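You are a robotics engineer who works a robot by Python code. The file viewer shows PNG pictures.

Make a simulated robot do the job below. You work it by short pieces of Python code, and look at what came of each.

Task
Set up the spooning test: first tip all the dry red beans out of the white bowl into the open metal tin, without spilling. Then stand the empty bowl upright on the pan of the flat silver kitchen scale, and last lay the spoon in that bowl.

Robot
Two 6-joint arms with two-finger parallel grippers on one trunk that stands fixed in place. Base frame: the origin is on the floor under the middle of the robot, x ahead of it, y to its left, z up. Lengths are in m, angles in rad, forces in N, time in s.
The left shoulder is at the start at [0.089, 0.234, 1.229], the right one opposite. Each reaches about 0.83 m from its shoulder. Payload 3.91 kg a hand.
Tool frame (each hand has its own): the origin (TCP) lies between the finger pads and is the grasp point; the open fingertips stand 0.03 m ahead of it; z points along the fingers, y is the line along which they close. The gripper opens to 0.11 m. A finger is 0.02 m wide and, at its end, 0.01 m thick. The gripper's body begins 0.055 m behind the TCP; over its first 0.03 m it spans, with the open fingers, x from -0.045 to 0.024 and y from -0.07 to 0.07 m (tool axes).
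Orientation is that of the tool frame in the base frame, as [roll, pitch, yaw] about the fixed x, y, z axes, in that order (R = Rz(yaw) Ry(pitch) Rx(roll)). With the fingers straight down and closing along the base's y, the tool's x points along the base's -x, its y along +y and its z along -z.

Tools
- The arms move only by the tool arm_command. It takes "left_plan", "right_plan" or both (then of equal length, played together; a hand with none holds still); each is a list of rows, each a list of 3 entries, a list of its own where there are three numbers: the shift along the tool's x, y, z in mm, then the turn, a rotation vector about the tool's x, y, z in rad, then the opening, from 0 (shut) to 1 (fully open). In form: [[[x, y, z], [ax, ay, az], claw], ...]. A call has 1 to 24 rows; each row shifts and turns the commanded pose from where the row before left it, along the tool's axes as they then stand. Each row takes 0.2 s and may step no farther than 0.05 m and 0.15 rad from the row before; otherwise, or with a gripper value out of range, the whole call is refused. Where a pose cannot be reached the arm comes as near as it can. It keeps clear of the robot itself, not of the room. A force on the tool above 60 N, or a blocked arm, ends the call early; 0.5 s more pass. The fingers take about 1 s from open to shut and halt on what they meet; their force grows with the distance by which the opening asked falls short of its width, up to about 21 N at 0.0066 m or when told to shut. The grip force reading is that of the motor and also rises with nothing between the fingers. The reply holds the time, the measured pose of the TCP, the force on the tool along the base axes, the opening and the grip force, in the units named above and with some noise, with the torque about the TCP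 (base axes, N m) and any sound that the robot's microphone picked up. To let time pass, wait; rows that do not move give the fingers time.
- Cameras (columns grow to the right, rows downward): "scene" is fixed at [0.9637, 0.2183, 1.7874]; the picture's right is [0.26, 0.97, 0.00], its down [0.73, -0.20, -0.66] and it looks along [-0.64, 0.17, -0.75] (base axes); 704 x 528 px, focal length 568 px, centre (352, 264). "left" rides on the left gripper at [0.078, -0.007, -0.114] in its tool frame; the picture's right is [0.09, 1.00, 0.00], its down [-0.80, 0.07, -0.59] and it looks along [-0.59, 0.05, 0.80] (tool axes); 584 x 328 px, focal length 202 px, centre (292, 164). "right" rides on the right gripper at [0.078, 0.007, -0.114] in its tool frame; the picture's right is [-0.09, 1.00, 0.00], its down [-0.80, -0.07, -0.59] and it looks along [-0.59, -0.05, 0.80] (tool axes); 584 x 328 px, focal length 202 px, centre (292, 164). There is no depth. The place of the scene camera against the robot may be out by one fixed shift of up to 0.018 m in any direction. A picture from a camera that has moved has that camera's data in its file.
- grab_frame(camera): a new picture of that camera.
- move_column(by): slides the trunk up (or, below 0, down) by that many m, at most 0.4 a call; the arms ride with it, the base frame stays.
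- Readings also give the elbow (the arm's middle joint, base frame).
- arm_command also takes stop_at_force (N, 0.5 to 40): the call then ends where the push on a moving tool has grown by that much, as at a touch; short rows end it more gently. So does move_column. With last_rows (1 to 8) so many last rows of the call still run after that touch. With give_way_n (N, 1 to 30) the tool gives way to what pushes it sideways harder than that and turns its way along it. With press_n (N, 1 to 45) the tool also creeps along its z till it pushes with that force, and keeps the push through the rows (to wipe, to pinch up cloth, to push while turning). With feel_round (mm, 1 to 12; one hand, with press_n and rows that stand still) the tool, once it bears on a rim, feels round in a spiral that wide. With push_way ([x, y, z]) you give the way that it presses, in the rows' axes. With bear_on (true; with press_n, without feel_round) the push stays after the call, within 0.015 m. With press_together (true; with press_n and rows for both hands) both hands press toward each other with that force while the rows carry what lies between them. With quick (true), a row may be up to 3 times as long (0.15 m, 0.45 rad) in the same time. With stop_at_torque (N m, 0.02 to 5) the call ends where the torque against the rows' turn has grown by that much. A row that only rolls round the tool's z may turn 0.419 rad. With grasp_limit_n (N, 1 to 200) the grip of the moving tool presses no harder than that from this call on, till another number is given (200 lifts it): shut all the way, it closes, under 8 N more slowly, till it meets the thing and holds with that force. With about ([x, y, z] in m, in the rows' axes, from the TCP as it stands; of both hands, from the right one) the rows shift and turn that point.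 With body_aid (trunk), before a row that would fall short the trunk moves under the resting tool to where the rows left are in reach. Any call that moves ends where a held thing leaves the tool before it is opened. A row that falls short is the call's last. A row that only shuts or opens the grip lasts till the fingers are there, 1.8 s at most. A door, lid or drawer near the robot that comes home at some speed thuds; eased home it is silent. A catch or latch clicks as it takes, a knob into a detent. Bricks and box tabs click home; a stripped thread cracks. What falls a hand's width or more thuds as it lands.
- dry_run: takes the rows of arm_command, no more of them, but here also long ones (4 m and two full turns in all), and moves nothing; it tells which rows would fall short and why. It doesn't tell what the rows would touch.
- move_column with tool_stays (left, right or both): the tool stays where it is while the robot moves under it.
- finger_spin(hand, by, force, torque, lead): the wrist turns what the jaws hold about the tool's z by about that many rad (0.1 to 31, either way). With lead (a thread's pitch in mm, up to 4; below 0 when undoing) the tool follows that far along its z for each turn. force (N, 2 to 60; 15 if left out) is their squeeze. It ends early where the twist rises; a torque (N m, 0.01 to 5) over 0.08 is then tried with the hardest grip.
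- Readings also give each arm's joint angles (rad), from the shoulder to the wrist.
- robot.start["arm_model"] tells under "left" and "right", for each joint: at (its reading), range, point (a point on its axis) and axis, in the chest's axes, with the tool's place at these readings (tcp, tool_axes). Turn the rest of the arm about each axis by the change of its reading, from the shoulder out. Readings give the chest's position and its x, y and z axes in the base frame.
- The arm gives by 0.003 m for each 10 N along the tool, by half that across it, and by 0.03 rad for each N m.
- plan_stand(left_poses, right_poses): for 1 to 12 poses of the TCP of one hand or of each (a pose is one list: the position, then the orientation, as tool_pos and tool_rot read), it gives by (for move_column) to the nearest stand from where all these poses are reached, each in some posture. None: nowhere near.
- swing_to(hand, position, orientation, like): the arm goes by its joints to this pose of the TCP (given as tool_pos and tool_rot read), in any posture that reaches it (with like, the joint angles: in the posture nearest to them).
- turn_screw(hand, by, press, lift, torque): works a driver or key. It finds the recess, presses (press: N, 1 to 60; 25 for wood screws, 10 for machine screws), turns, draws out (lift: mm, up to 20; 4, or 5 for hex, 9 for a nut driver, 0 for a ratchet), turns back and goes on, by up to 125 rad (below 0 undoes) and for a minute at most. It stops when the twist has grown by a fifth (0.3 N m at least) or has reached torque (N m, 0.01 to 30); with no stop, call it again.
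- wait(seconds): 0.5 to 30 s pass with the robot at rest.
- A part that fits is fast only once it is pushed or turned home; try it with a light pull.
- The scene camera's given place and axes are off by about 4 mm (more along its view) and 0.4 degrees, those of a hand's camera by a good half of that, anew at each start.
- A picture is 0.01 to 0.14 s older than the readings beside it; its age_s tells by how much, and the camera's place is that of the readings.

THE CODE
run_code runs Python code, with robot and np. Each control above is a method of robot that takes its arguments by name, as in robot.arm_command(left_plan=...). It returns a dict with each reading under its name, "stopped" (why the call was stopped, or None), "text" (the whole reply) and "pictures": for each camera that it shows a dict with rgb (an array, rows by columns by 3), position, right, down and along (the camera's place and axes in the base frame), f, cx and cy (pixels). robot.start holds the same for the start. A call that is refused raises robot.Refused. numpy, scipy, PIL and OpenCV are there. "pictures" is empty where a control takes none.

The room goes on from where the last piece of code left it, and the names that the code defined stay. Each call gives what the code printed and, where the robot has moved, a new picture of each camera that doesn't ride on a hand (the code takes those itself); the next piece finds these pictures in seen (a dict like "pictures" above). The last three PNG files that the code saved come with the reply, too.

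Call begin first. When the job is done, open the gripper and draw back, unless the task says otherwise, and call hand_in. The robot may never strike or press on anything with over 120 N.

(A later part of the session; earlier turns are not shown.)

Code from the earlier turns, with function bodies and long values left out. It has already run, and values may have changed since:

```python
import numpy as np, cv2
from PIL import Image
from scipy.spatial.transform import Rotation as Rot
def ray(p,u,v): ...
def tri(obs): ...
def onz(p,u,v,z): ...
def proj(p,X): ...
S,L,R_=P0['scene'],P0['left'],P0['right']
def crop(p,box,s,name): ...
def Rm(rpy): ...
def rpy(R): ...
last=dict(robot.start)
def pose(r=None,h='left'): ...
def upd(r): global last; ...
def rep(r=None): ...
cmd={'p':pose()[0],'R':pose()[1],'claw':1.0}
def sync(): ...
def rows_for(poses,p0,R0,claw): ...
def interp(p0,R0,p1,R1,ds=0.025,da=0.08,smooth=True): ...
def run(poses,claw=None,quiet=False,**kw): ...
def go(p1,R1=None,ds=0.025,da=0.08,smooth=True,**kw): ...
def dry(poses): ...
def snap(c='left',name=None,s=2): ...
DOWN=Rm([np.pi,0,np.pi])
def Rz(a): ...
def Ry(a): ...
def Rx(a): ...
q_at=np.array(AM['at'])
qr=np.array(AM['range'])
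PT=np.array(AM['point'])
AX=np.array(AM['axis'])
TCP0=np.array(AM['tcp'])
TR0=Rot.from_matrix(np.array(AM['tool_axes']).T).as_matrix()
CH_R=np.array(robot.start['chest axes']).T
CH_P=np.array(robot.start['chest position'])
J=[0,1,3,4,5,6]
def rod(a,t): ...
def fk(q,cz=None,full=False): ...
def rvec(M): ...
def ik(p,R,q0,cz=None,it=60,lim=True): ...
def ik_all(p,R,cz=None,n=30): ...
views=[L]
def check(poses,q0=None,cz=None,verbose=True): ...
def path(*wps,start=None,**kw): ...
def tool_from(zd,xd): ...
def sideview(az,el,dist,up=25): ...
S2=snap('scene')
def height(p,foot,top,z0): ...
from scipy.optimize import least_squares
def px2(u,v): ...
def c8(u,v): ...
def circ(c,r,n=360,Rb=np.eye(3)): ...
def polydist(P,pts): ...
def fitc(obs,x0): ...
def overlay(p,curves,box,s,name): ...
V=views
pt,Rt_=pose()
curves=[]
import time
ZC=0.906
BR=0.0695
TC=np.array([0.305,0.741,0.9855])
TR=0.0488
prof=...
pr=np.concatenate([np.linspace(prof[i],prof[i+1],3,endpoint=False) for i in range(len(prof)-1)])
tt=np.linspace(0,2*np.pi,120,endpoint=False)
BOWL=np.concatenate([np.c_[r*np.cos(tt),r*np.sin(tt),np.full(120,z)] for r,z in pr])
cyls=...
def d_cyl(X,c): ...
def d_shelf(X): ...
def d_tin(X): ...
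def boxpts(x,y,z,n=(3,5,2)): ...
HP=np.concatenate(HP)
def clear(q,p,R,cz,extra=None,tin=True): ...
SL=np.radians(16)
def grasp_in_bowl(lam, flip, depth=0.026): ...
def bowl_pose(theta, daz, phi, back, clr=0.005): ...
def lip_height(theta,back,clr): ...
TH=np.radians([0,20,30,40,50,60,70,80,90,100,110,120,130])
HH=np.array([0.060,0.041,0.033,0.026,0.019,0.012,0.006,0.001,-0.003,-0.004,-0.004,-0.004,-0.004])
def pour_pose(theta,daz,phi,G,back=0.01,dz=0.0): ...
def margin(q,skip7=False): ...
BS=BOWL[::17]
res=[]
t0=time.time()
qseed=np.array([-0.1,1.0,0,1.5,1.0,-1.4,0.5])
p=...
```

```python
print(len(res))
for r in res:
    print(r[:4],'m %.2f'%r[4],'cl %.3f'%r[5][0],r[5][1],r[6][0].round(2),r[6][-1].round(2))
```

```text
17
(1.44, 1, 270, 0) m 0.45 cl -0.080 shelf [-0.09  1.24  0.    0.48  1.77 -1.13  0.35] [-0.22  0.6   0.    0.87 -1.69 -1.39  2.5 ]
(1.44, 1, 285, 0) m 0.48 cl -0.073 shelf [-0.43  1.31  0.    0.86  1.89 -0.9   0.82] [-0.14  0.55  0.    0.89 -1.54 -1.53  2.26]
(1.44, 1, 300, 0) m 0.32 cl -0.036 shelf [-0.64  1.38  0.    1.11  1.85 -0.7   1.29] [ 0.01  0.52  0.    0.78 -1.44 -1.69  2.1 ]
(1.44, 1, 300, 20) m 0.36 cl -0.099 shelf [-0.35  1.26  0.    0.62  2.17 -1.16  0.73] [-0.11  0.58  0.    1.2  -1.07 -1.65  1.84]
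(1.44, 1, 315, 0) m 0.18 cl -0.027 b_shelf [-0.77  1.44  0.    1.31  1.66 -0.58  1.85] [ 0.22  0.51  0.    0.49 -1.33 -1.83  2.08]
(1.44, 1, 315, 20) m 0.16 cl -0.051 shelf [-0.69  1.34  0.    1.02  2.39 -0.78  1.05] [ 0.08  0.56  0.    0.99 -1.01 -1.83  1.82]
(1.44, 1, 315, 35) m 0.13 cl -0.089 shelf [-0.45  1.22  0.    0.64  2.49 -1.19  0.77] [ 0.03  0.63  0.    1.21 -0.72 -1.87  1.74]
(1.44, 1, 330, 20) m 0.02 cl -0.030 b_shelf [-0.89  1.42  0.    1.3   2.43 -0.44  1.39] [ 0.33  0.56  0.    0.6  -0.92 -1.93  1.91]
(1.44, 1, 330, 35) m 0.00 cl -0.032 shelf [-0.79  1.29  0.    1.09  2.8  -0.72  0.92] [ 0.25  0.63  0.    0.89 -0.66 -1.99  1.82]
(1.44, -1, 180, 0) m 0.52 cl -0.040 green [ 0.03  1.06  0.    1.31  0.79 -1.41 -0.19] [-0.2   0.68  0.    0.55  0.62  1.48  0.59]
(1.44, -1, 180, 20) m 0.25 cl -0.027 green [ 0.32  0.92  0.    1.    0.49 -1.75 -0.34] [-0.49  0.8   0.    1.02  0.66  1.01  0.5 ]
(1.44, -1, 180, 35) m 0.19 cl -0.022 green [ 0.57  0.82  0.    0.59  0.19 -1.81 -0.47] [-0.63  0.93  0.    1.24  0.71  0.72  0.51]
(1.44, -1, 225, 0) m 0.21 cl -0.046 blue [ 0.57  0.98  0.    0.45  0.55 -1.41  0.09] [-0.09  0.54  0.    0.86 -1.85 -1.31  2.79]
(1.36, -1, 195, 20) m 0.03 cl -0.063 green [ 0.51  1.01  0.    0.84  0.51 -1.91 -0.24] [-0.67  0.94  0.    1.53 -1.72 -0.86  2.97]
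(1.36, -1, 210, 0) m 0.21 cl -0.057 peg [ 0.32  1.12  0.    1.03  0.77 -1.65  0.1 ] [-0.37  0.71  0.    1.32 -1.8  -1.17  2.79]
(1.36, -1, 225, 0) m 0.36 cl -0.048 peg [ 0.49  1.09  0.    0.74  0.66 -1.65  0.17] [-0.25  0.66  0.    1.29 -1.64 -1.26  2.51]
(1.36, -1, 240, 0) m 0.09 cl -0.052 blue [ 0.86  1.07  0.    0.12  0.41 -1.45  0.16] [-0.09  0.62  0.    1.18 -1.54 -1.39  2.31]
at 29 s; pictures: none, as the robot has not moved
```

```python
KK=[np.array([[0,-a[2],a[1]],[a[2],0,-a[0]],[-a[1],a[0],0]]) for a in AX]
def fkb(Q,CZ):
    N=len(Q);R=np.tile(CH_R,(N,1,1));t=np.tile(CH_P,(N,1));t[:,2]=CZ
    pts=np.zeros((N,7,3));axs=np.zeros((N,7,3))
    for i in range(7):
        pts[:,i]=R@PT[i]+t;axs[:,i]=R@AX[i]
        if i==2:continue
        a=(Q[:,i]-q_at[i])[:,None,None];Ri=np.eye(3)+np.sin(a)*KK[i]+(1-np.cos(a))*(KK[i]@KK[i])
        t=t+np.einsum('nij,nj->ni',R,PT[i]-Ri@PT[i]);R=R@Ri
    return R@TCP0+t,R@TR0,pts,axs
def ikb(P,Rr,Q,CZ,it=25,free7=False):
    Q=Q.copy();lo=qr[:,0].copy();hi=qr[:,1].copy()
    if free7:lo[6]=-99;hi[6]=99
    for k in range(it):
        pp,RR,pts,axs=fkb(Q,CZ)
        e=np.c_[P-pp,0.25*Rot.from_matrix(Rr@RR.transpose(0,2,1)).as_rotvec()]
        Jm=np.concatenate([np.cross(axs[:,J],pp[:,None]-pts[:,J]),0.25*axs[:,J]],2).transpose(0,2,1)
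        dq=(Jm.transpose(0,2,1)@np.linalg.solve(Jm@Jm.transpose(0,2,1)+5e-5*np.eye(6),e[:,:,None]))[:,:,0]
        dq*=np.minimum(1,0.4/np.maximum(np.abs(dq).max(1),1e-9))[:,None]
        Q[:,J]+=dq;Q=np.clip(Q,lo,hi)
    return Q,np.linalg.norm(e,axis=1),pts
def clearb(P,Rr,pts,extra=None,tin=True):
    N=len(P);s6=np.linspace(0,1,6)[None,:,None];s5=np.linspace(0,1,5)[None,:,None]
    X=np.concatenate([np.einsum('nij,kj->nki',Rr,HP[:,:3])+P[:,None],pts[:,3:4]*(1-s6)+pts[:,5:6]*s6,pts[:,1:2]*(1-s5)+pts[:,3:4]*s5],1)
    rad=np.r_[HP[:,3],np.full(6,0.05),np.full(5,0.055)];F=X.reshape(-1,3);out={}
    for k,c in cyls.items():out[k]=(d_cyl(F,c).reshape(N,-1)-rad).min(1)
    out['shelf']=(d_shelf(F).reshape(N,-1)-rad).min(1)
    if tin:out['tin']=(d_cyl(F,(TC[0],TC[1],TR,TC[2])).reshape(N,-1)-rad).min(1)
    if extra is not None:
        F=extra.reshape(-1,3)
        for k in ('green','bottle','jar'):out['b_'+k]=d_cyl(F,cyls[k]).reshape(N,-1).min(1)
        out['b_shelf']=d_shelf(F).reshape(N,-1).min(1)
    ks=list(out);M=np.stack([out[k] for k in ks],1);return M.min(1),np.array(ks)[M.argmin(1)]
def mkG(side,lamd,camfront):
    G=grasp_in_bowl(-side*np.radians(lamd),1)
    if (G[1][1,0]*side>0)!=camfront:G=grasp_in_bowl(-side*np.radians(lamd),-1)
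    return G
t0=time.time()
cands=[(cz_,side,dazd,phid,lamd,cf) for cz_ in (1.44,1.36) for side in (1,-1) for dazd in range(0,360,15) for phid in (75,90,110) for lamd in (0,20,35,50) for cf in (True,False) if 190<=(dazd-side*phid)%360<=350]
N=len(cands);CZ=np.array([c[0] for c in cands]);Gs=[mkG(c[1],c[4],c[5]) for c in cands]
BS=BOWL[::37]
Q=np.tile(qseed,(N,1));ok=np.ones(N,bool);MM=np.full(N,9.);CL=np.full(N,9.);CK=np.array(['']*N,dtype='U12');QS=[]
for i,th in enumerate(np.radians([25,40,55,70,85,100,115])):
    pp=[pour_pose(th,np.radians(c[2]),c[1]*np.radians(c[3]),G) for c,G in zip(cands,Gs)]
    P=np.array([a[0] for a in pp]);Rr=np.array([a[1] for a in pp]);E=np.array([BS@a[3].T+a[2] for a in pp])
    Q,e,pts=ikb(P,Rr,Q,CZ,it=40 if i==0 else 15,free7=True)
    if i==0:Q[:,6]=(Q[:,6]+np.pi)%(2*np.pi)-np.pi
    ok&=e<1e-3;QS.append(Q.copy())
    MM=np.minimum(MM,np.minimum(Q-qr[:,0],qr[:,1]-Q)[:,J].min(1))
    c,k=clearb(P,Rr,pts,E);CK=np.where(c<CL,k,CK);CL=np.minimum(CL,c)
print(N,ok.sum(),time.time()-t0)
idx=[i for i in np.argsort(-CL) if ok[i] and MM[i]>0.05][:45]
for i in idx:print(cands[i],'m %.2f cl %.3f'%(MM[i],CL[i]),CK[i],QS[0][i].round(2),QS[-1][i].round(2))
```

```text
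1056 237 3.9503772258758545
(1.44, -1, 165, 75, 50, True) m 0.28 cl 0.011 green [ 0.07  0.94  0.    1.38  0.43 -1.73 -0.47] [-0.69  1.06  0.    1.29  0.5   0.51  0.52]
(1.44, -1, 210, 90, 35, True) m 0.41 cl -0.009 b_bottle [ 0.61  0.96  0.    0.44  0.54 -1.55 -0.03] [-0.54  0.86  0.    1.57 -1.07 -0.66  2.31]
(1.36, -1, 210, 90, 35, True) m 0.22 cl -0.009 b_bottle [ 0.54  1.07  0.    0.73  0.65 -1.79  0.05] [-0.69  1.13  0.    1.81 -0.8  -0.84  2.28]
(1.44, -1, 210, 75, 35, True) m 0.40 cl -0.011 b_bottle [ 0.39  0.95  0.    0.81  0.51 -1.6  -0.06] [-0.43  0.75  0.    1.49 -1.12 -0.77  2.03]
(1.36, -1, 210, 75, 35, True) m 0.22 cl -0.011 b_bottle [ 0.36  1.08  0.    1.01  0.62 -1.79 -0.02] [-0.55  0.96  0.    1.75 -0.83 -0.93  1.92]
(1.36, -1, 210, 75, 50, True) m 0.15 cl -0.011 b_bottle [ 0.69  0.97  0.    0.51  0.3  -1.85 -0.22] [-0.6   1.16  0.    1.85 -0.36 -0.96  1.77]
(1.44, -1, 165, 75, 35, True) m 0.46 cl -0.011 green [-0.11  1.08  0.    1.51  0.69 -1.42 -0.38] [-0.56  0.92  0.    1.07  0.44  0.84  0.49]
(1.44, -1, 180, 90, 50, True) m 0.19 cl -0.012 green [ 0.43  0.9   0.    0.84  0.46 -1.82 -0.31] [-0.75  1.14  0.    1.43  0.77  0.36  0.58]
(1.44, -1, 195, 110, 20, False) m 0.08 cl -0.013 green [ 0.28  1.06  0.    0.93  0.88 -1.47 -2.92] [-0.62  0.9   0.    1.34 -2.09 -0.72  0.46]
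(1.44, -1, 210, 110, 20, False) m 0.17 cl -0.016 green [ 0.45  1.04  0.    0.65  0.8  -1.45 -2.83] [-0.56  0.83  0.    1.48 -1.57 -0.72 -0.1 ]
(1.36, -1, 210, 110, 20, False) m 0.25 cl -0.016 green [ 0.42  1.16  0.    0.85  0.89 -1.62 -2.75] [-0.73  1.08  0.    1.73 -1.22 -0.86 -0.24]
(1.36, -1, 210, 110, 20, True) m 0.10 cl -0.016 green [ 0.42  1.16  0.    0.85  0.89 -1.62  0.39] [-0.73  1.08  0.    1.74 -1.22 -0.86  2.9 ]
(1.44, 1, 315, 75, 35, True) m 0.27 cl -0.017 b_shelf [-0.83  1.43  0.    1.34  1.89 -0.4   1.76] [-0.06  0.64  0.    1.28 -0.73 -1.74  2.  ]
(1.44, 1, 315, 75, 20, True) m 0.27 cl -0.017 b_shelf [-0.75  1.43  0.    1.46  1.15 -0.64  2.47] [ 0.03  0.56  0.    1.   -1.02 -1.74  2.11]
(1.44, 1, 315, 75, 0, True) m 0.09 cl -0.017 b_shelf [-0.49  1.26  0.    1.51  0.71 -1.2   2.62] [ 0.38  0.51  0.    0.12 -1.3  -1.76  2.58]
(1.44, 1, 315, 75, 20, False) m 0.27 cl -0.017 b_shelf [-0.75  1.43  0.    1.46  1.14 -0.64 -0.67] [ 0.03  0.56  0.    1.   -1.02 -1.74 -1.03]
(1.44, 1, 315, 75, 0, False) m 0.09 cl -0.017 b_shelf [-0.49  1.26  0.    1.51  0.71 -1.2  -0.52] [ 0.38  0.51  0.    0.12 -1.3  -1.76 -0.57]
(1.44, -1, 165, 75, 20, True) m 0.50 cl -0.019 peg2 [-0.31  1.21  0.    1.55  0.91 -1.02 -0.36] [-0.37  0.81  0.    0.73  0.38  1.22  0.52]
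(1.44, 1, 315, 90, 20, True) m 0.16 cl -0.020 b_shelf [-0.78  1.47  0.    1.36  1.52 -0.62  1.9 ] [ 0.04  0.59  0.    1.09 -0.91 -1.83  1.8 ]
(1.44, 1, 315, 90, 0, False) m 0.19 cl -0.020 b_shelf [-0.6   1.36  0.    1.5   0.85 -1.03 -0.77] [ 0.15  0.53  0.    0.67 -1.26 -1.82 -1.13]
(1.44, 1, 315, 90, 0, True) m 0.19 cl -0.020 b_shelf [-0.6   1.36  0.    1.5   0.85 -1.03  2.37] [ 0.16  0.53  0.    0.67 -1.26 -1.82  2.01]
(1.44, 1, 315, 110, 0, True) m 0.15 cl -0.020 b_shelf [-0.71  1.45  0.    1.42  1.09 -0.84  1.91] [ 0.11  0.55  0.    0.9  -1.18 -1.85  1.52]
(1.36, -1, 180, 75, 35, True) m 0.12 cl -0.022 green [ 0.02  1.2   0.    1.48  0.82 -1.65 -0.18] [-0.8   1.12  0.    1.57 -1.71 -0.66  2.88]
(1.44, -1, 180, 90, 35, True) m 0.37 cl -0.022 green [ 0.19  1.01  0.    1.15  0.71 -1.64 -0.17] [-0.66  0.98  0.    1.31  0.77  0.61  0.47]
(1.44, -1, 195, 110, 35, True) m 0.26 cl -0.022 green [ 0.7   0.98  0.    0.29  0.63 -1.57 -0.09] [-0.72  1.06  0.    1.43  1.03  0.53  0.6 ]
(1.44, 1, 315, 75, 35, False) m 0.27 cl -0.023 shelf [-0.83  1.43  0.    1.34  1.89 -0.4  -1.38] [-0.06  0.64  0.    1.28 -0.73 -1.74 -1.14]
(1.44, 1, 300, 75, 20, True) m 0.43 cl -0.023 b_bottle [-0.72  1.41  0.    1.33  1.42 -0.54  1.91] [-0.15  0.58  0.    1.18 -1.09 -1.54  2.15]
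(1.44, 1, 300, 75, 0, False) m 0.35 cl -0.023 b_bottle [-0.57  1.31  0.    1.47  0.72 -0.96 -0.73] [ 0.06  0.53  0.    0.64 -1.42 -1.66 -0.67]
(1.44, 1, 300, 75, 0, True) m 0.35 cl -0.023 b_bottle [-0.57  1.31  0.    1.47  0.72 -0.96  2.41] [ 0.06  0.53  0.    0.64 -1.42 -1.66  2.47]
(1.44, -1, 225, 75, 20, False) m 0.08 cl -0.024 b_bottle [ 0.28  1.    0.    0.91  0.59 -1.44 -2.93] [-0.22  0.6   0.    1.22 -1.41 -1.04 -0.99]
(1.44, -1, 225, 75, 20, True) m 0.57 cl -0.024 b_bottle [ 0.28  1.    0.    0.91  0.59 -1.44  0.22] [-0.22  0.6   0.    1.22 -1.41 -1.04  2.15]
(1.36, -1, 225, 75, 35, True) m 0.25 cl -0.024 b_bottle [ 0.56  1.05  0.    0.67  0.51 -1.76  0.04] [-0.37  0.87  0.    1.72 -0.7  -1.17  1.7 ]
(1.44, -1, 225, 75, 35, True) m 0.19 cl -0.024 b_bottle [ 0.72  0.94  0.    0.22  0.36 -1.43 -0.04] [-0.28  0.69  0.    1.45 -0.95 -1.    1.82]
(1.44, -1, 180, 110, 0, False) m 0.18 cl -0.024 green [-0.16  1.18  0.    1.42  0.97 -0.99 -2.82] [-0.43  0.78  0.    0.93 -2.45 -1.19  0.82]
(1.36, -1, 165, 75, 0, True) m 0.10 cl -0.025 peg [-1.05  1.89  0.    1.63  1.11  0.04  0.16] [-0.34  0.84  0.    0.74  0.55  1.48  0.49]
(1.44, -1, 225, 90, 20, False) m 0.16 cl -0.025 b_bottle [ 0.42  1.01  0.    0.69  0.64 -1.43 -2.84] [-0.32  0.66  0.    1.39 -1.29 -0.97 -0.84]
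(1.36, -1, 225, 90, 20, True) m 0.39 cl -0.025 b_bottle [ 0.39  1.14  0.    0.89  0.75 -1.62  0.37] [-0.42  0.84  0.    1.67 -1.02 -1.08  2.11]
(1.36, -1, 225, 90, 20, False) m 0.23 cl -0.025 b_bottle [ 0.39  1.14  0.    0.89  0.75 -1.62 -2.78] [-0.42  0.84  0.    1.67 -1.02 -1.08 -1.03]
(1.44, -1, 225, 90, 20, True) m 0.57 cl -0.025 b_bottle [ 0.42  1.01  0.    0.69  0.64 -1.43  0.3 ] [-0.32  0.66  0.    1.39 -1.29 -0.97  2.3 ]
(1.44, 1, 330, 75, 50, True) m 0.10 cl -0.026 b_shelf [-0.92  1.41  0.    1.39  2.51 -0.25  1.38] [ 0.05  0.72  0.    1.26 -0.36 -1.9   2.04]
(1.44, 1, 330, 75, 20, True) m 0.10 cl -0.026 b_shelf [-0.7   1.41  0.    1.56  1.01 -0.82  2.85] [ 0.26  0.56  0.    0.67 -0.93 -1.87  2.17]
(1.44, 1, 330, 75, 20, False) m 0.10 cl -0.026 b_shelf [-0.7   1.41  0.    1.56  1.01 -0.82 -0.29] [ 0.26  0.56  0.    0.67 -0.93 -1.87 -0.97]
(1.44, 1, 330, 75, 35, True) m 0.11 cl -0.026 b_shelf [-0.88  1.47  0.    1.51  1.31 -0.38  2.64] [ 0.13  0.62  0.    1.03 -0.68 -1.89  2.05]
(1.44, 1, 330, 75, 35, False) m 0.11 cl -0.026 b_shelf [-0.88  1.47  0.    1.51  1.31 -0.38 -0.5 ] [ 0.13  0.62  0.    1.03 -0.68 -1.89 -1.09]
(1.44, 1, 330, 75, 50, False) m 0.10 cl -0.026 b_shelf [-0.92  1.41  0.    1.39  2.51 -0.25 -1.76] [ 0.05  0.72  0.    1.26 -0.36 -1.9  -1.1 ]
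at 29 s; pictures: none, as the robot has not moved
```

```python
TC0=TC.copy()
def search(cands,ths=(25,40,55,70,85,100,120)):
    N=len(cands);CZ=np.array([c[0] for c in cands]);Gs=[mkG(c[1],c[4],c[5]) for c in cands]
    Q=np.tile(qseed,(N,1));ok=np.ones(N,bool);MM=np.full(N,9.);CL=np.full(N,9.);CK=np.array(['']*N,dtype='U12');QS=[];SG=np.full(N,9.)
    for i,th in enumerate(np.radians(ths)):
        pp=[pour_pose(th,np.radians(c[2]),c[1]*np.radians(c[3]),G) for c,G in zip(cands,Gs)]
        P=np.array([a[0] for a in pp]);Rr=np.array([a[1] for a in pp]);E=np.array([BS@a[3].T+a[2] for a in pp])
        Q,e,pts=ikb(P,Rr,Q,CZ,it=40 if i==0 else 15,free7=True)
        if i==0:Q[:,6]=(Q[:,6]+np.pi)%(2*np.pi)-np.pi
        ok&=e<1e-3;QS.append(Q.copy())
        MM=np.minimum(MM,np.minimum(Q-qr[:,0],qr[:,1]-Q)[:,J].min(1))
        SG=np.minimum(SG,Q[:,5]*np.sign(QS[0][:,5]))
        c,k=clearb(P,Rr,pts,E,tin=False);CK=np.where(c<CL,k,CK);CL=np.minimum(CL,c)
    return ok,MM,CL,CK,QS,SG
cands=[(cz_,side,dazd,90,lamd,cf) for cz_ in (1.43,) for side in (1,-1) for dazd in range(0,360,15) for lamd in (0,15,30) for cf in (True,False)]
for txy in [(0.335,0.715),(0.36,0.68),(0.39,0.68),(0.35,0.63),(0.38,0.64),(0.32,0.66),(0.33,0.61)]:
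    TC=np.array([*txy,TC0[2]]);ok,MM,CL,CK,QS,SG=search(cands);print(txy,ok.sum())
    for i in [i for i in np.argsort(-CL) if ok[i] and MM[i]>0.12 and SG[i]>0.25][:6]:print('  ',cands[i],'m %.2f sg %.2f cl %.3f'%(MM[i],SG[i],CL[i]),CK[i],QS[0][i].round(2),QS[-1][i].round(2))
TC=TC0.copy()
```

```text
(0.335, 0.715) 62
   (1.43, 1, 315, 90, 0, False) m 0.13 sg 1.16 cl -0.002 b_bottle [-0.53  1.35  0.    1.58  0.81 -1.16 -0.73] [ 0.24  0.48  0.    0.58 -1.38 -1.87 -1.16]
   (1.43, 1, 315, 90, 0, True) m 0.13 sg 1.16 cl -0.002 b_bottle [-0.53  1.35  0.    1.58  0.81 -1.16  2.41] [ 0.24  0.48  0.    0.58 -1.38 -1.87  1.98]
   (1.43, -1, 210, 90, 30, True) m 0.39 sg 0.71 cl -0.011 blue [ 0.51  0.95  0.    0.73  0.58 -1.62  0.12] [-0.45  0.73  0.    1.54 -1.34 -0.74  2.39]
   (1.43, -1, 240, 90, 15, True) m 0.56 sg 1.18 cl -0.015 blue [ 0.53  0.97  0.    0.6   0.52 -1.43  0.54] [-0.05  0.52  0.    1.17 -1.43 -1.25  2.24]
   (1.43, -1, 240, 90, 15, False) m 0.40 sg 1.18 cl -0.015 blue [ 0.53  0.98  0.    0.6   0.52 -1.43 -2.6 ] [-0.05  0.52  0.    1.17 -1.43 -1.25 -0.91]
   (1.43, -1, 255, 90, 0, True) m 0.31 sg 1.34 cl -0.016 b_bottle [ 0.42  0.97  0.    0.75  0.37 -1.38  0.89] [ 0.38  0.48  0.    0.34 -1.62 -1.58  2.56]
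(0.36, 0.68) 74
   (1.43, -1, 255, 90, 0, False) m 0.34 sg 1.39 cl 0.023 b_bottle [ 0.44  0.91  0.    0.84  0.32 -1.46 -2.18] [ 0.4   0.42  0.    0.37 -1.65 -1.63 -0.64]
   (1.43, -1, 255, 90, 15, True) m 0.31 sg 1.42 cl 0.023 b_bottle [ 0.71  0.93  0.    0.34  0.41 -1.42  0.73] [ 0.19  0.44  0.    0.94 -1.4  -1.47  2.14]
   (1.43, -1, 255, 90, 0, True) m 0.34 sg 1.39 cl 0.023 b_bottle [ 0.44  0.91  0.    0.84  0.32 -1.46  0.96] [ 0.4   0.42  0.    0.37 -1.65 -1.63  2.5 ]
   (1.43, -1, 255, 90, 15, False) m 0.31 sg 1.42 cl 0.023 b_bottle [ 0.71  0.93  0.    0.35  0.41 -1.42 -2.41] [ 0.19  0.44  0.    0.94 -1.4  -1.47 -1.  ]
   (1.43, 1, 300, 90, 30, True) m 0.21 sg 0.73 cl 0.005 shelf [-0.63  1.45  0.    1.31  1.83 -0.73  1.37] [-0.03  0.5   0.    1.39 -1.01 -1.75  1.62]
   (1.43, -1, 225, 90, 30, True) m 0.36 sg 0.98 cl -0.001 blue [ 0.73  0.89  0.    0.4   0.47 -1.56  0.27] [-0.25  0.56  0.    1.56 -1.16 -0.98  2.  ]
(0.39, 0.68) 64
   (1.43, -1, 240, 90, 0, True) m 0.50 sg 1.17 cl 0.017 blue [ 0.45  0.87  0.    0.9   0.29 -1.4   0.77] [ 0.24  0.42  0.    0.65 -1.79 -1.46  2.51]
   (1.43, -1, 240, 90, 0, False) m 0.55 sg 1.17 cl 0.017 blue [ 0.45  0.87  0.    0.9   0.29 -1.4  -2.37] [ 0.24  0.42  0.    0.66 -1.79 -1.46 -0.63]
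   (1.43, 1, 300, 90, 30, True) m 0.23 sg 0.84 cl 0.014 shelf [-0.48  1.39  0.    1.27  1.69 -0.84  1.43] [ 0.06  0.48  0.    1.3  -1.03 -1.73  1.62]
   (1.43, 1, 300, 90, 15, True) m 0.28 sg 0.89 cl 0.006 blue [-0.47  1.38  0.    1.45  1.18 -0.89  1.9 ] [ 0.09  0.44  0.    1.08 -1.31 -1.7   1.76]
   (1.43, 1, 300, 90, 15, False) m 0.28 sg 0.89 cl 0.006 blue [-0.47  1.38  0.    1.45  1.18 -0.89 -1.24] [ 0.09  0.44  0.    1.08 -1.31 -1.7  -1.38]
   (1.43, -1, 240, 90, 15, True) m 0.41 sg 1.20 cl 0.005 blue [ 0.71  0.88  0.    0.45  0.37 -1.41  0.56] [ 0.08  0.44  0.    1.09 -1.5  -1.26  2.19]
(0.35, 0.63) 80
   (1.43, -1, 270, 90, 15, True) m 0.28 sg 1.65 cl 0.054 blue [ 0.49  0.96  0.    0.71  0.56 -1.65  1.11] [ 0.33  0.38  0.    0.78 -1.36 -1.72  2.1 ]
   (1.43, -1, 270, 90, 15, False) m 0.28 sg 1.65 cl 0.054 blue [ 0.49  0.96  0.    0.71  0.56 -1.65 -2.03] [ 0.33  0.38  0.    0.78 -1.36 -1.72 -1.04]
   (1.43, -1, 255, 90, 30, True) m 0.30 sg 1.48 cl 0.026 blue [ 0.72  0.94  0.    0.33  0.58 -1.61  0.71] [ 0.05  0.39  0.    1.37 -1.17 -1.48  1.84]
   (1.43, -1, 255, 90, 30, False) m 0.30 sg 1.48 cl 0.026 blue [ 0.72  0.94  0.    0.33  0.58 -1.61 -2.43] [ 0.05  0.39  0.    1.37 -1.17 -1.48 -1.3 ]
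   (1.43, -1, 255, 90, 0, True) m 0.33 sg 1.48 cl 0.024 blue [ 0.31  0.89  0.    1.13  0.34 -1.62  1.09] [ 0.26  0.35  0.    0.7  -1.68 -1.68  2.31]
   (1.43, -1, 255, 90, 0, False) m 0.33 sg 1.48 cl 0.024 blue [ 0.31  0.89  0.    1.13  0.34 -1.62 -2.05] [ 0.26  0.35  0.    0.7  -1.68 -1.68 -0.83]
(0.38, 0.64) 76
   (1.43, -1, 270, 90, 15, True) m 0.24 sg 1.47 cl 0.056 b_bottle [ 0.77  0.91  0.    0.28  0.38 -1.47  0.97] [ 0.48  0.39  0.    0.51 -1.36 -1.68  2.22]
   (1.43, -1, 270, 90, 15, False) m 0.24 sg 1.47 cl 0.056 b_bottle [ 0.77  0.91  0.    0.28  0.39 -1.47 -2.17] [ 0.48  0.39  0.    0.51 -1.36 -1.68 -0.93]
   (1.43, -1, 255, 90, 0, True) m 0.33 sg 1.44 cl 0.041 blue [ 0.44  0.86  0.    0.94  0.27 -1.56  1.02] [ 0.41  0.36  0.    0.43 -1.68 -1.67  2.43]
   (1.43, -1, 255, 90, 0, False) m 0.33 sg 1.44 cl 0.041 blue [ 0.44  0.86  0.    0.94  0.27 -1.56 -2.12] [ 0.41  0.36  0.    0.43 -1.68 -1.67 -0.71]
   (1.43, -1, 255, 90, 15, True) m 0.42 sg 1.46 cl 0.038 blue [ 0.62  0.89  0.    0.61  0.43 -1.56  0.86] [ 0.22  0.37  0.    0.96 -1.46 -1.51  2.1 ]
   (1.43, -1, 255, 90, 15, False) m 0.42 sg 1.46 cl 0.038 blue [ 0.62  0.89  0.    0.61  0.43 -1.56 -2.28] [ 0.22  0.37  0.    0.96 -1.46 -1.51 -1.05]
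(0.32, 0.66) 79
   (1.43, -1, 270, 90, 15, True) m 0.32 sg 1.59 cl 0.025 b_bottle [ 0.46  1.01  0.    0.65  0.61 -1.59  1.04] [ 0.25  0.44  0.    0.85 -1.31 -1.69  2.1 ]
   (1.43, -1, 270, 90, 15, False) m 0.32 sg 1.59 cl 0.025 b_bottle [ 0.46  1.01  0.    0.65  0.61 -1.59 -2.1 ] [ 0.25  0.44  0.    0.85 -1.31 -1.69 -1.04]
   (1.43, -1, 255, 90, 0, True) m 0.36 sg 1.46 cl 0.009 blue [ 0.23  0.97  0.    1.12  0.43 -1.55  1.08] [ 0.18  0.41  0.    0.76 -1.64 -1.65  2.33]
   (1.43, -1, 255, 90, 0, False) m 0.36 sg 1.46 cl 0.008 blue [ 0.23  0.97  0.    1.12  0.43 -1.55 -2.07] [ 0.18  0.41  0.    0.76 -1.64 -1.65 -0.81]
   (1.43, 1, 300, 90, 30, True) m 0.16 sg 0.49 cl 0.005 blue [-0.91  1.57  0.    1.44  2.07 -0.49  1.29] [-0.14  0.47  0.    1.53 -1.04 -1.79  1.62]
   (1.43, -1, 240, 90, 30, False) m 0.34 sg 1.24 cl 0.003 blue [ 0.54  0.97  0.    0.61  0.65 -1.67 -2.59] [-0.2   0.48  0.    1.58 -1.13 -1.24 -1.24]
(0.33, 0.61) 100
   (1.43, -1, 270, 90, 15, True) m 0.20 sg 1.72 cl 0.043 blue [ 0.34  0.99  0.    0.94  0.66 -1.72  1.22] [ 0.25  0.35  0.    0.93 -1.39 -1.76  2.04]
   (1.43, -1, 270, 90, 15, False) m 0.20 sg 1.72 cl 0.043 blue [ 0.34  0.99  0.    0.94  0.66 -1.72 -1.92] [ 0.25  0.35  0.    0.93 -1.39 -1.76 -1.1 ]
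   (1.43, -1, 270, 90, 0, True) m 0.14 sg 1.71 cl 0.042 blue [ 0.27  0.93  0.    1.14  0.4  -1.72  1.32] [ 0.42  0.35  0.    0.43 -1.54 -1.86  2.33]
   (1.43, -1, 270, 90, 0, False) m 0.14 sg 1.71 cl 0.042 blue [ 0.27  0.93  0.    1.14  0.4  -1.72 -1.82] [ 0.42  0.35  0.    0.44 -1.54 -1.86 -0.82]
   (1.43, -1, 270, 90, 30, True) m 0.18 sg 1.72 cl 0.038 blue [ 0.5   1.01  0.    0.6   0.81 -1.72  1.03] [ 0.17  0.38  0.    1.23 -1.14 -1.72  1.87]
   (1.43, -1, 270, 90, 30, False) m 0.18 sg 1.72 cl 0.038 blue [ 0.49  1.01  0.    0.6   0.81 -1.72 -2.11] [ 0.17  0.38  0.    1.23 -1.14 -1.72 -1.28]
at 29 s; pictures: none, as the robot has not moved
```

```python
def fullcheck(poses,tin=False,q0=None,cz=None):
    cz=cz or last['chest position'][2]
    w,m,qs=check(poses,q0=q0,cz=cz)
    P=np.array([a[0] for a in poses]);Rr=np.array([a[1] for a in poses]);_,_,pts,_=fkb(np.array(qs),np.full(len(qs),cz))
    c,k=clearb(P,Rr,pts,tin=tin);i=c.argmin();print('   clearance %.3f'%c[i],k[i],'at',i,'/',len(c))
    return w,m,qs
up=[(np.array([0.305,0.38,1.02]),cmd['R']),(np.array([0.33,0.46,1.06]),Rz(0.5)@DOWN),(np.array([0.32,0.60,1.07]),DOWN),(np.array([0.305,0.693,1.05]),DOWN)]
w,m,qs=fullcheck(path(*up,da=0.06));d=dry(up)
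fullcheck(path((np.array([0.305,0.693,0.985]),DOWN),(np.array([0.35,0.585,0.985]),DOWN),start=up[-1]),q0=qs[-1])
if w<1e-3 and 'every row' in d['text']:
    run(path(*up[:2],da=0.06))
    run(path(*up[2:]),claw=0.4)
    v=snap('left');views.append(v)
    overlay(v,[circ(TC,TR,60)],(0,0,584,328),2,'a.png')
```

```text
check: err 0.0000 margin 0.17 elbow z min 1.077 jump 0.10 end q [-0.24  1.31  0.    1.26  1.4  -1.28 -0.38]
   clearance -0.002 peg at 19 / 54
every row is in reach
check: err 0.0000 margin 0.60 elbow z min 1.233 jump 0.06 end q [-0.11  1.02  0.    1.46  1.03 -1.4  -0.13]
   clearance 0.061 shelf at 0 / 13
t 36.8 pos [0.3295, 0.4577, 1.0606] rot [-3.134, 0.003, -2.642] F [0.4, -0.3, 0.0] T [-0.01, -0.01, 0.0] w 0.11 g 0.1 stopped None
   q [-0.206, 1.08, 0.0, 2.047, 1.051, -1.595, 0.866] elbow [0.0477, 0.5412, 1.2527] chest [0.0045, 0.0033, 1.4163]
   err mm [-0.5 -2.3  0.6] rad [-0.0052 -0.0063 -0.0004]
t 41.5 pos [0.3046, 0.6935, 1.0531] rot [-3.135, -0.006, 3.14] F [0.1, 0.7, -0.2] T [0.01, 0.0, 0.02] w 0.0441 g 0.1 stopped None
   q [-0.274, 1.339, 0.0, 1.288, 1.435, -1.255, -0.36] elbow [0.05, 0.5772, 1.3363] chest [0.0042, 0.0046, 1.4169]
   err mm [-0.4  0.5  3.1] rad [-0.0066  0.006  -0.0016]
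at 41 s; pictures: scene, a.png
```

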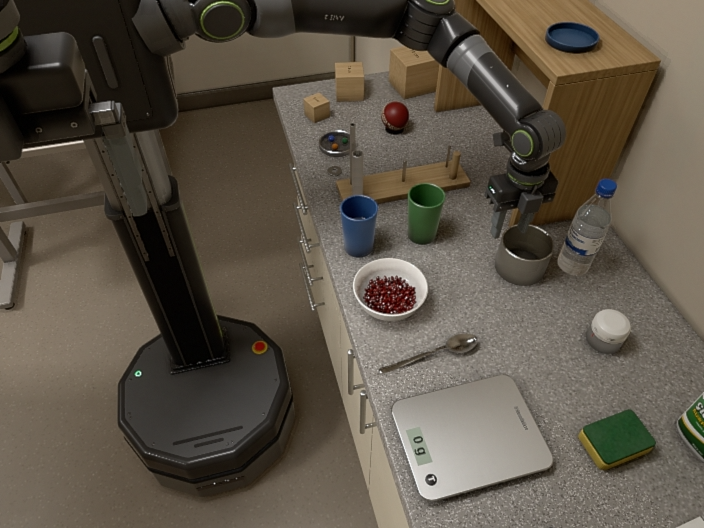

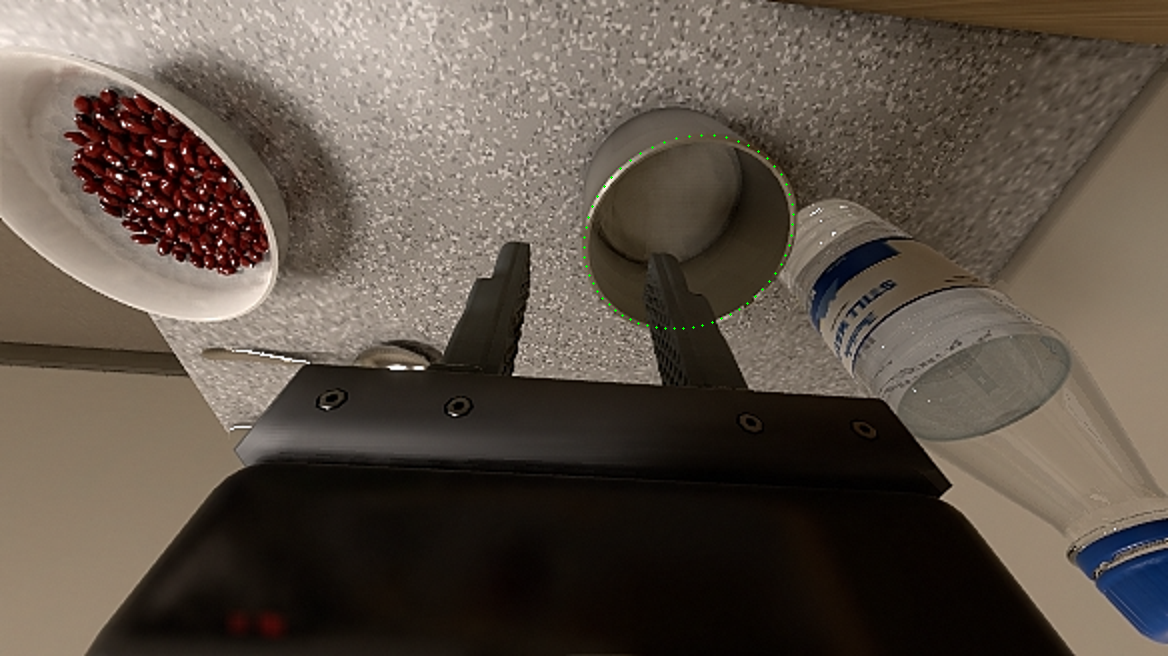

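```python
def grip(c,n=1,**kw):
    r=upd(robot.arm_command(left_plan=[[[0,0,0],[0,0,0],c]]*n,**kw));cmd['claw']=c;rep(r);return r
def wait(s=1.0):
    r=upd(robot.wait(seconds=s));rep(r);return r
go([0.305,0.6935,0.987],DOWN,ds=0.01,stop_at_force=5)
wait(0.6);F0=np.array(last['left_ft_force']);T0=np.array(last['left_wrist_torque'])
grip(0.12);snap('left','a.png')
grip(0.0);wait(0.6);snap('left','b.png')
```

```text
STOPPED stopped in row 8 (left hand): the force on the tool changed by as much as was asked; the commanded pose now lies on the row's line, as far along as the tool got
t 43.8 pos [0.3056, 0.6951, 1.0154] rot [-3.139, -0.005, -3.141] F [-0.7, -1.2, 1.4] T [0.02, -0.01, 0.0] w 0.0443 g 0.0 stopped stopped in row 8 (left hand): the force on the tool changed by as much as was asked; the commanded pose now lies on the row's line, as far along as the tool got
   q [-0.204, 1.227, 0.0, 1.213, 1.321, -1.269, -0.405] elbow [0.0579, 0.566, 1.3007] chest [0.0043, 0.0043, 1.4169]
   err mm [0. 0. 0.] rad [0. 0. 0.]
t 44.4 pos [0.3052, 0.6953, 1.0155] rot [-3.137, -0.006, -3.141] F [-0.3, -0.1, 1.8] T [0.02, 0.03, 0.02] w 0.0443 g 0.2 stopped None
   q [-0.202, 1.227, 0.0, 1.21, 1.323, -1.271, -0.408] elbow [0.0542, 0.5644, 1.2992] chest [0.0047, 0.0048, 1.4174]
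t 45.4 pos [0.3052, 0.695, 1.0154] rot [-3.137, -0.006, -3.141] F [0.2, 1.0, 1.7] T [0.04, 0.01, -0.01] w 0.0133 g 0.4 stopped None
   q [-0.202, 1.227, 0.0, 1.211, 1.321, -1.271, -0.407] elbow [0.0542, 0.5644, 1.2992] chest [0.0047, 0.0051, 1.4175]
t 46.2 pos [0.3054, 0.6949, 1.0163] rot [-3.134, 0.002, -3.14] F [0.9, 1.2, 2.5] T [0.02, 0.0, 0.01] w 0.0002 g 15.5 stopped None
   q [-0.208, 1.23, 0.0, 1.21, 1.333, -1.262, -0.412] elbow [0.0579, 0.5665, 1.3012] chest [0.0047, 0.0051, 1.4175]
t 46.8 pos [0.3054, 0.6948, 1.0163] rot [-3.134, 0.002, -3.14] F [0.7, 0.0, 2.3] T [-0.01, 0.02, 0.01] w 0.0002 g 14.7 stopped None
   q [-0.208, 1.23, 0.0, 1.211, 1.333, -1.262, -0.412] elbow [0.0565, 0.5669, 1.3035] chest [0.0047, 0.0051, 1.4174]
at 47 s; pictures: scene, a.png, b.png
```

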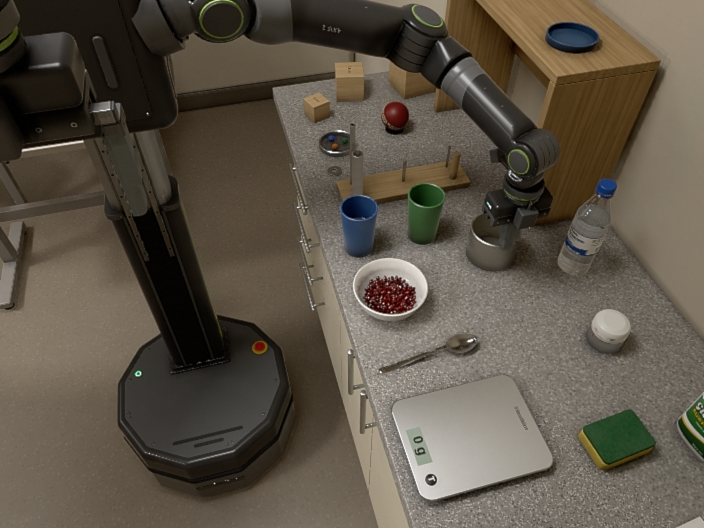

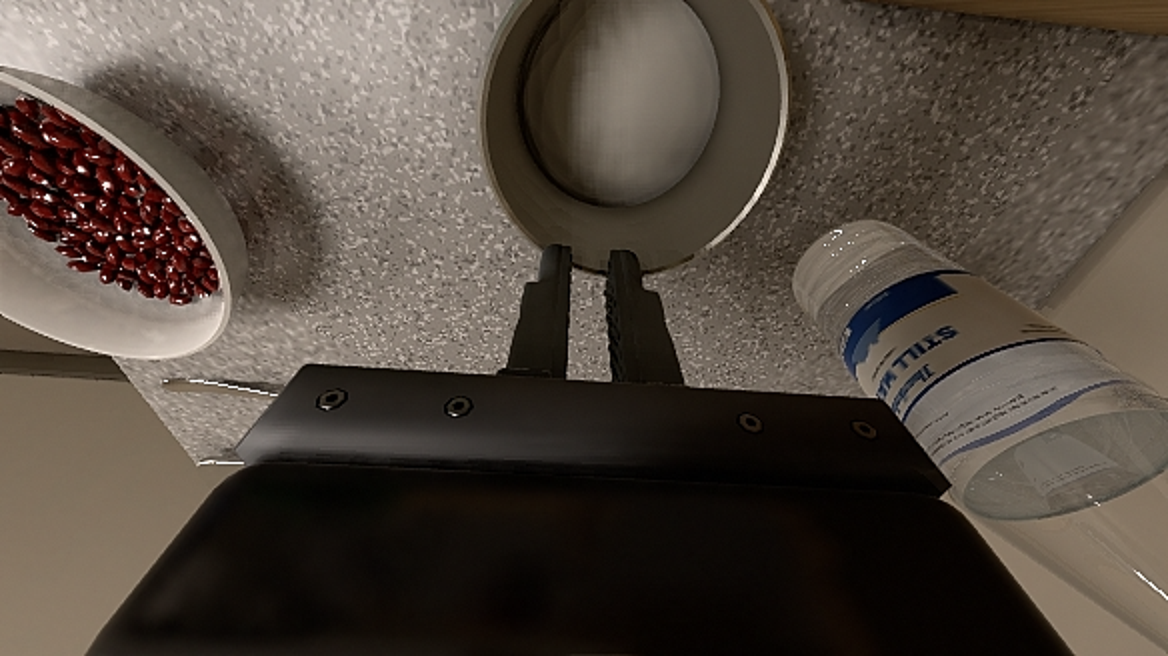

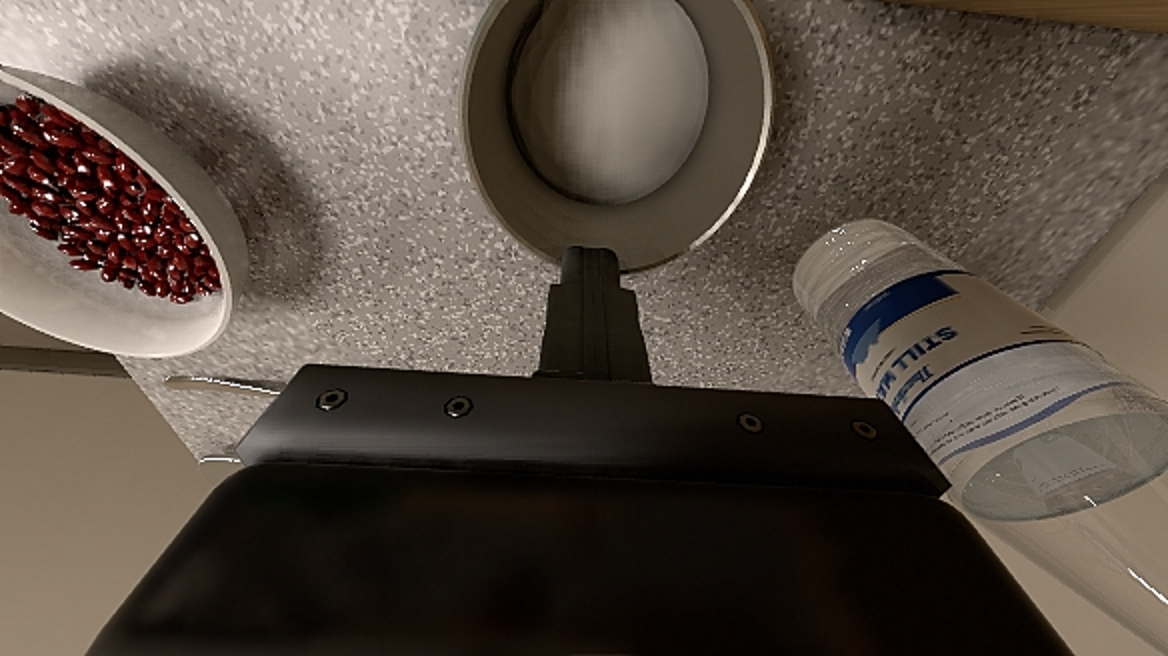

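```python
sync()
go(cmd['p']+[0,0,0.03],DOWN,ds=0.01)
v1=snap('left')
go([0.275,0.69,1.09],DOWN,ds=0.02,claw=0.4)
v2=snap('left','a.png');views+= [v1,v2]
Image.fromarray(v1['rgb']).resize((1168,656),Image.BICUBIC).save('b.png')
S3=snap('scene')
d=np.abs(S3['rgb'].astype(int)-S2['rgb'].astype(int)).sum(2)
Image.fromarray(np.hstack([S3['rgb'],np.repeat(np.clip(d*2,0,255).astype(np.uint8)[:,:,None],3,2)])).save('c.png')
```

```text
t 48.5 pos [0.3039, 0.6937, 1.0461] rot [3.141, 0.002, -3.14] F [-0.1, -0.3, 0.0] T [-0.01, 0.02, 0.0] w 0.0002 g 14.8 stopped None
   q [-0.272, 1.323, 0.0, 1.288, 1.415, -1.246, -0.358] elbow [0.0514, 0.5751, 1.3328] chest [0.0048, 0.0053, 1.4174]
   err mm [-1.5 -1.1 -0.2] rad [ 0.0006 -0.002   0.0016]
t 50.6 pos [0.2753, 0.6875, 1.0897] rot [-3.138, -0.005, -3.14] F [0.3, 1.2, 0.5] T [-0.04, 0.01, -0.04] w 0.044 g 0.1 stopped None
   q [-0.602, 1.607, 0.0, 1.431, 1.747, -1.011, -0.332] elbow [0.0465, 0.583, 1.4319] chest [0.0047, 0.0052, 1.4175]
   err mm [ 0.3 -2.5 -0.3] rad [-0.0036  0.005   0.0016]
at 51 s; pictures: scene, a.png, b.png, c.png
```

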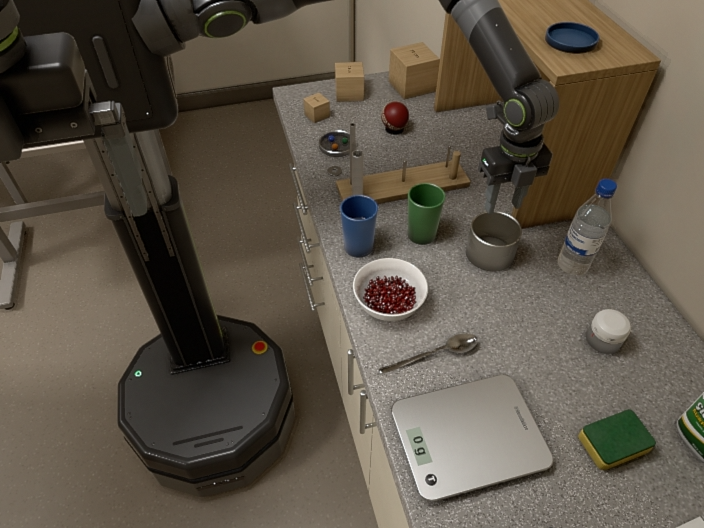

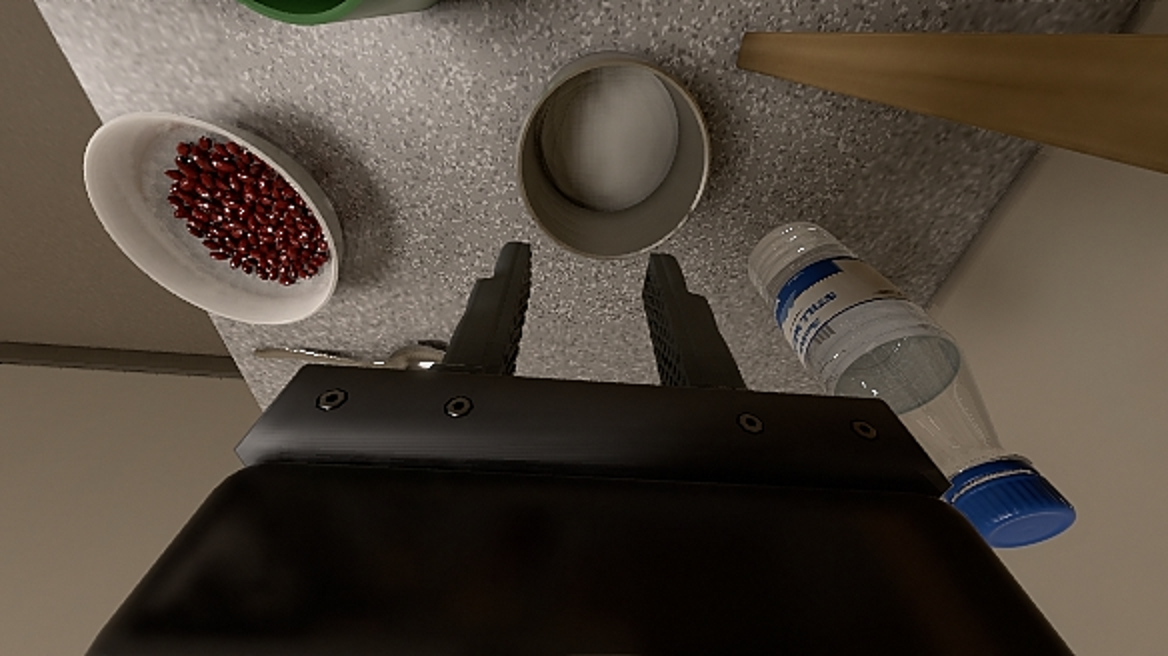

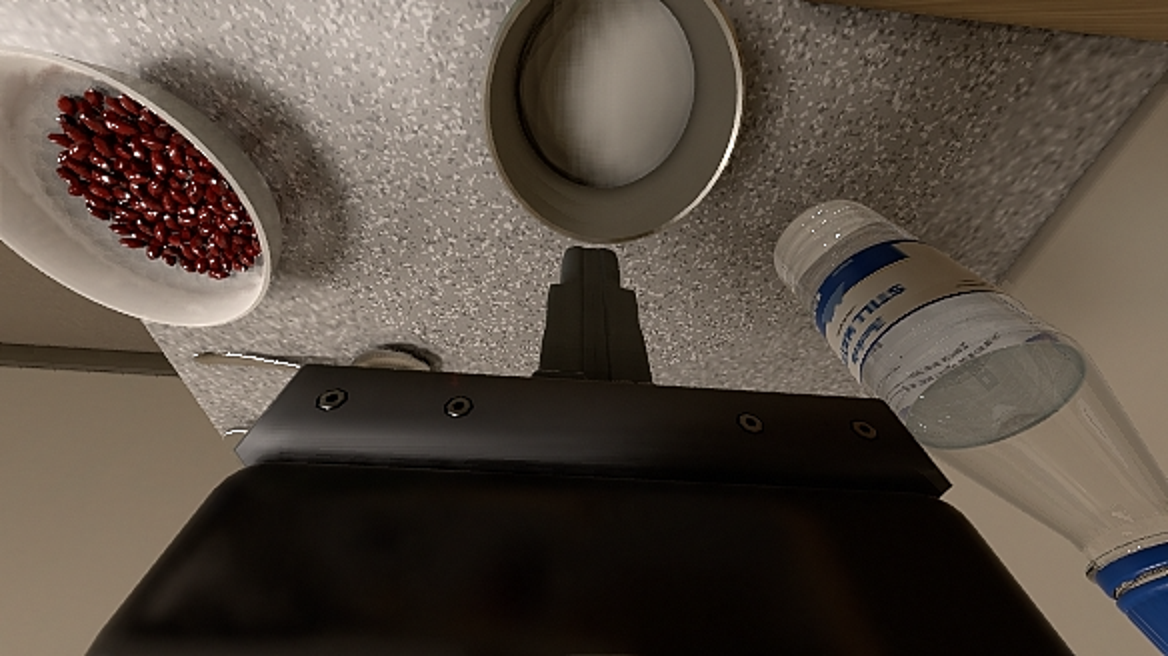

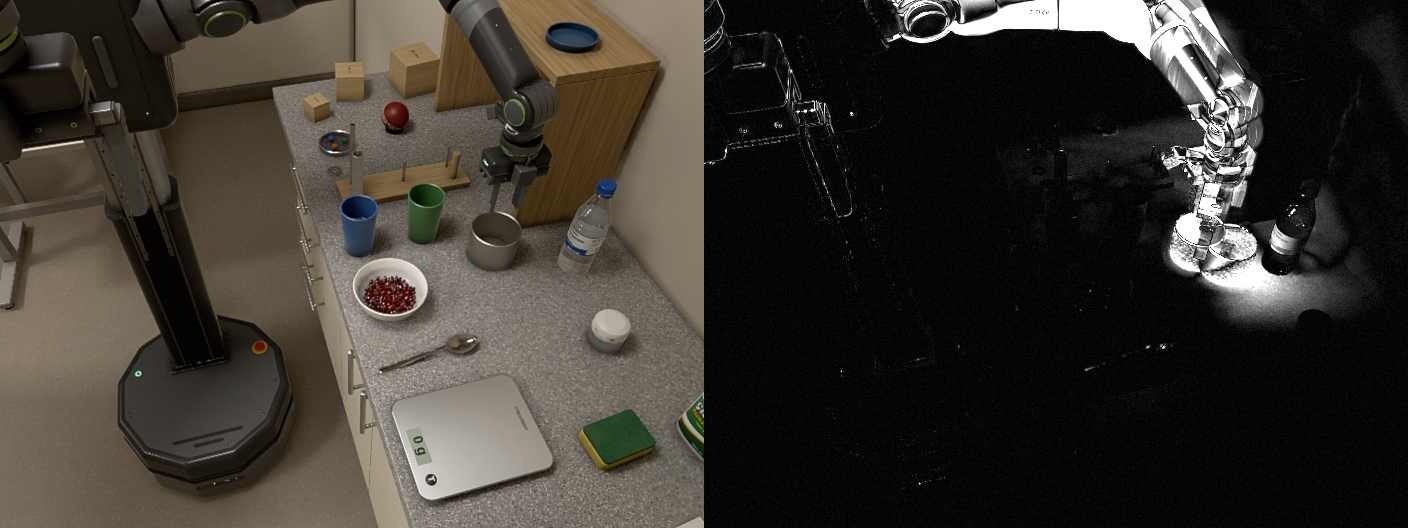

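```python
def fit_xy(obs,x0,z,r):
    f=lambda x:np.concatenate([polydist(proj(p,circ([x[0],x[1],z],r)),np.array(pts)) for p,pts in obs])
    s=least_squares(f,x0,x_scale=0.001);return s.x,np.sqrt(np.mean(s.fun**2))
obs=[(v2,[px2(*a) for a in [(517,160),(711,158),(610,260),(615,60)]]),(v1,[px2(*a) for a in [(485,105),(745,85),(605,245)]])]
print(fitc(obs,[0.26,0.70,0.9855,0.049]))
xy,e=fit_xy(obs,[0.26,0.70],0.9855,TR);print(xy,e)
TC1=np.array([*xy,0.9855]);TC=TC1.copy();print('shift',TC1-TC0)
pg=np.array([xy[0],xy[1]-0.048,0.987])
fullcheck(path((pg+[0,0,0.05],DOWN),(pg,DOWN),(np.array([0.35,0.585,1.0]),DOWN)))
go(pg+[0,0,0.045],DOWN,ds=0.02)
v=snap('left');overlay(v,[circ(TC,TR,60)],(0,0,584,328),2,'a.png')
```

```text
(array([0.2585, 0.7008, 0.9768, 0.052 ]), np.float64(0.5961947817532319))
[0.256 0.7  ] 1.3396870317710827
shift [-0.049 -0.041  0.   ]
check: err 0.0000 margin 0.59 elbow z min 1.245 jump 0.08 end q [-0.12  1.06  0.    1.49  1.07 -1.41 -0.1 ]
   clearance 0.035 green at 8 / 17
t 52.9 pos [0.2525, 0.6488, 1.0303] rot [3.14, -0.003, -3.141] F [0.8, 0.0, -0.2] T [-0.02, 0.01, 0.02] w 0.044 g 0.1 stopped None
   q [-0.576, 1.422, 0.0, 1.541, 1.478, -1.011, -0.19] elbow [0.0141, 0.5778, 1.3771] chest [0.0044, 0.0051, 1.4174]
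   err mm [-3.4833 -3.1763 -1.7   ] rad [0.0016 0.003  0.0006]
at 53 s; pictures: scene, a.png
```

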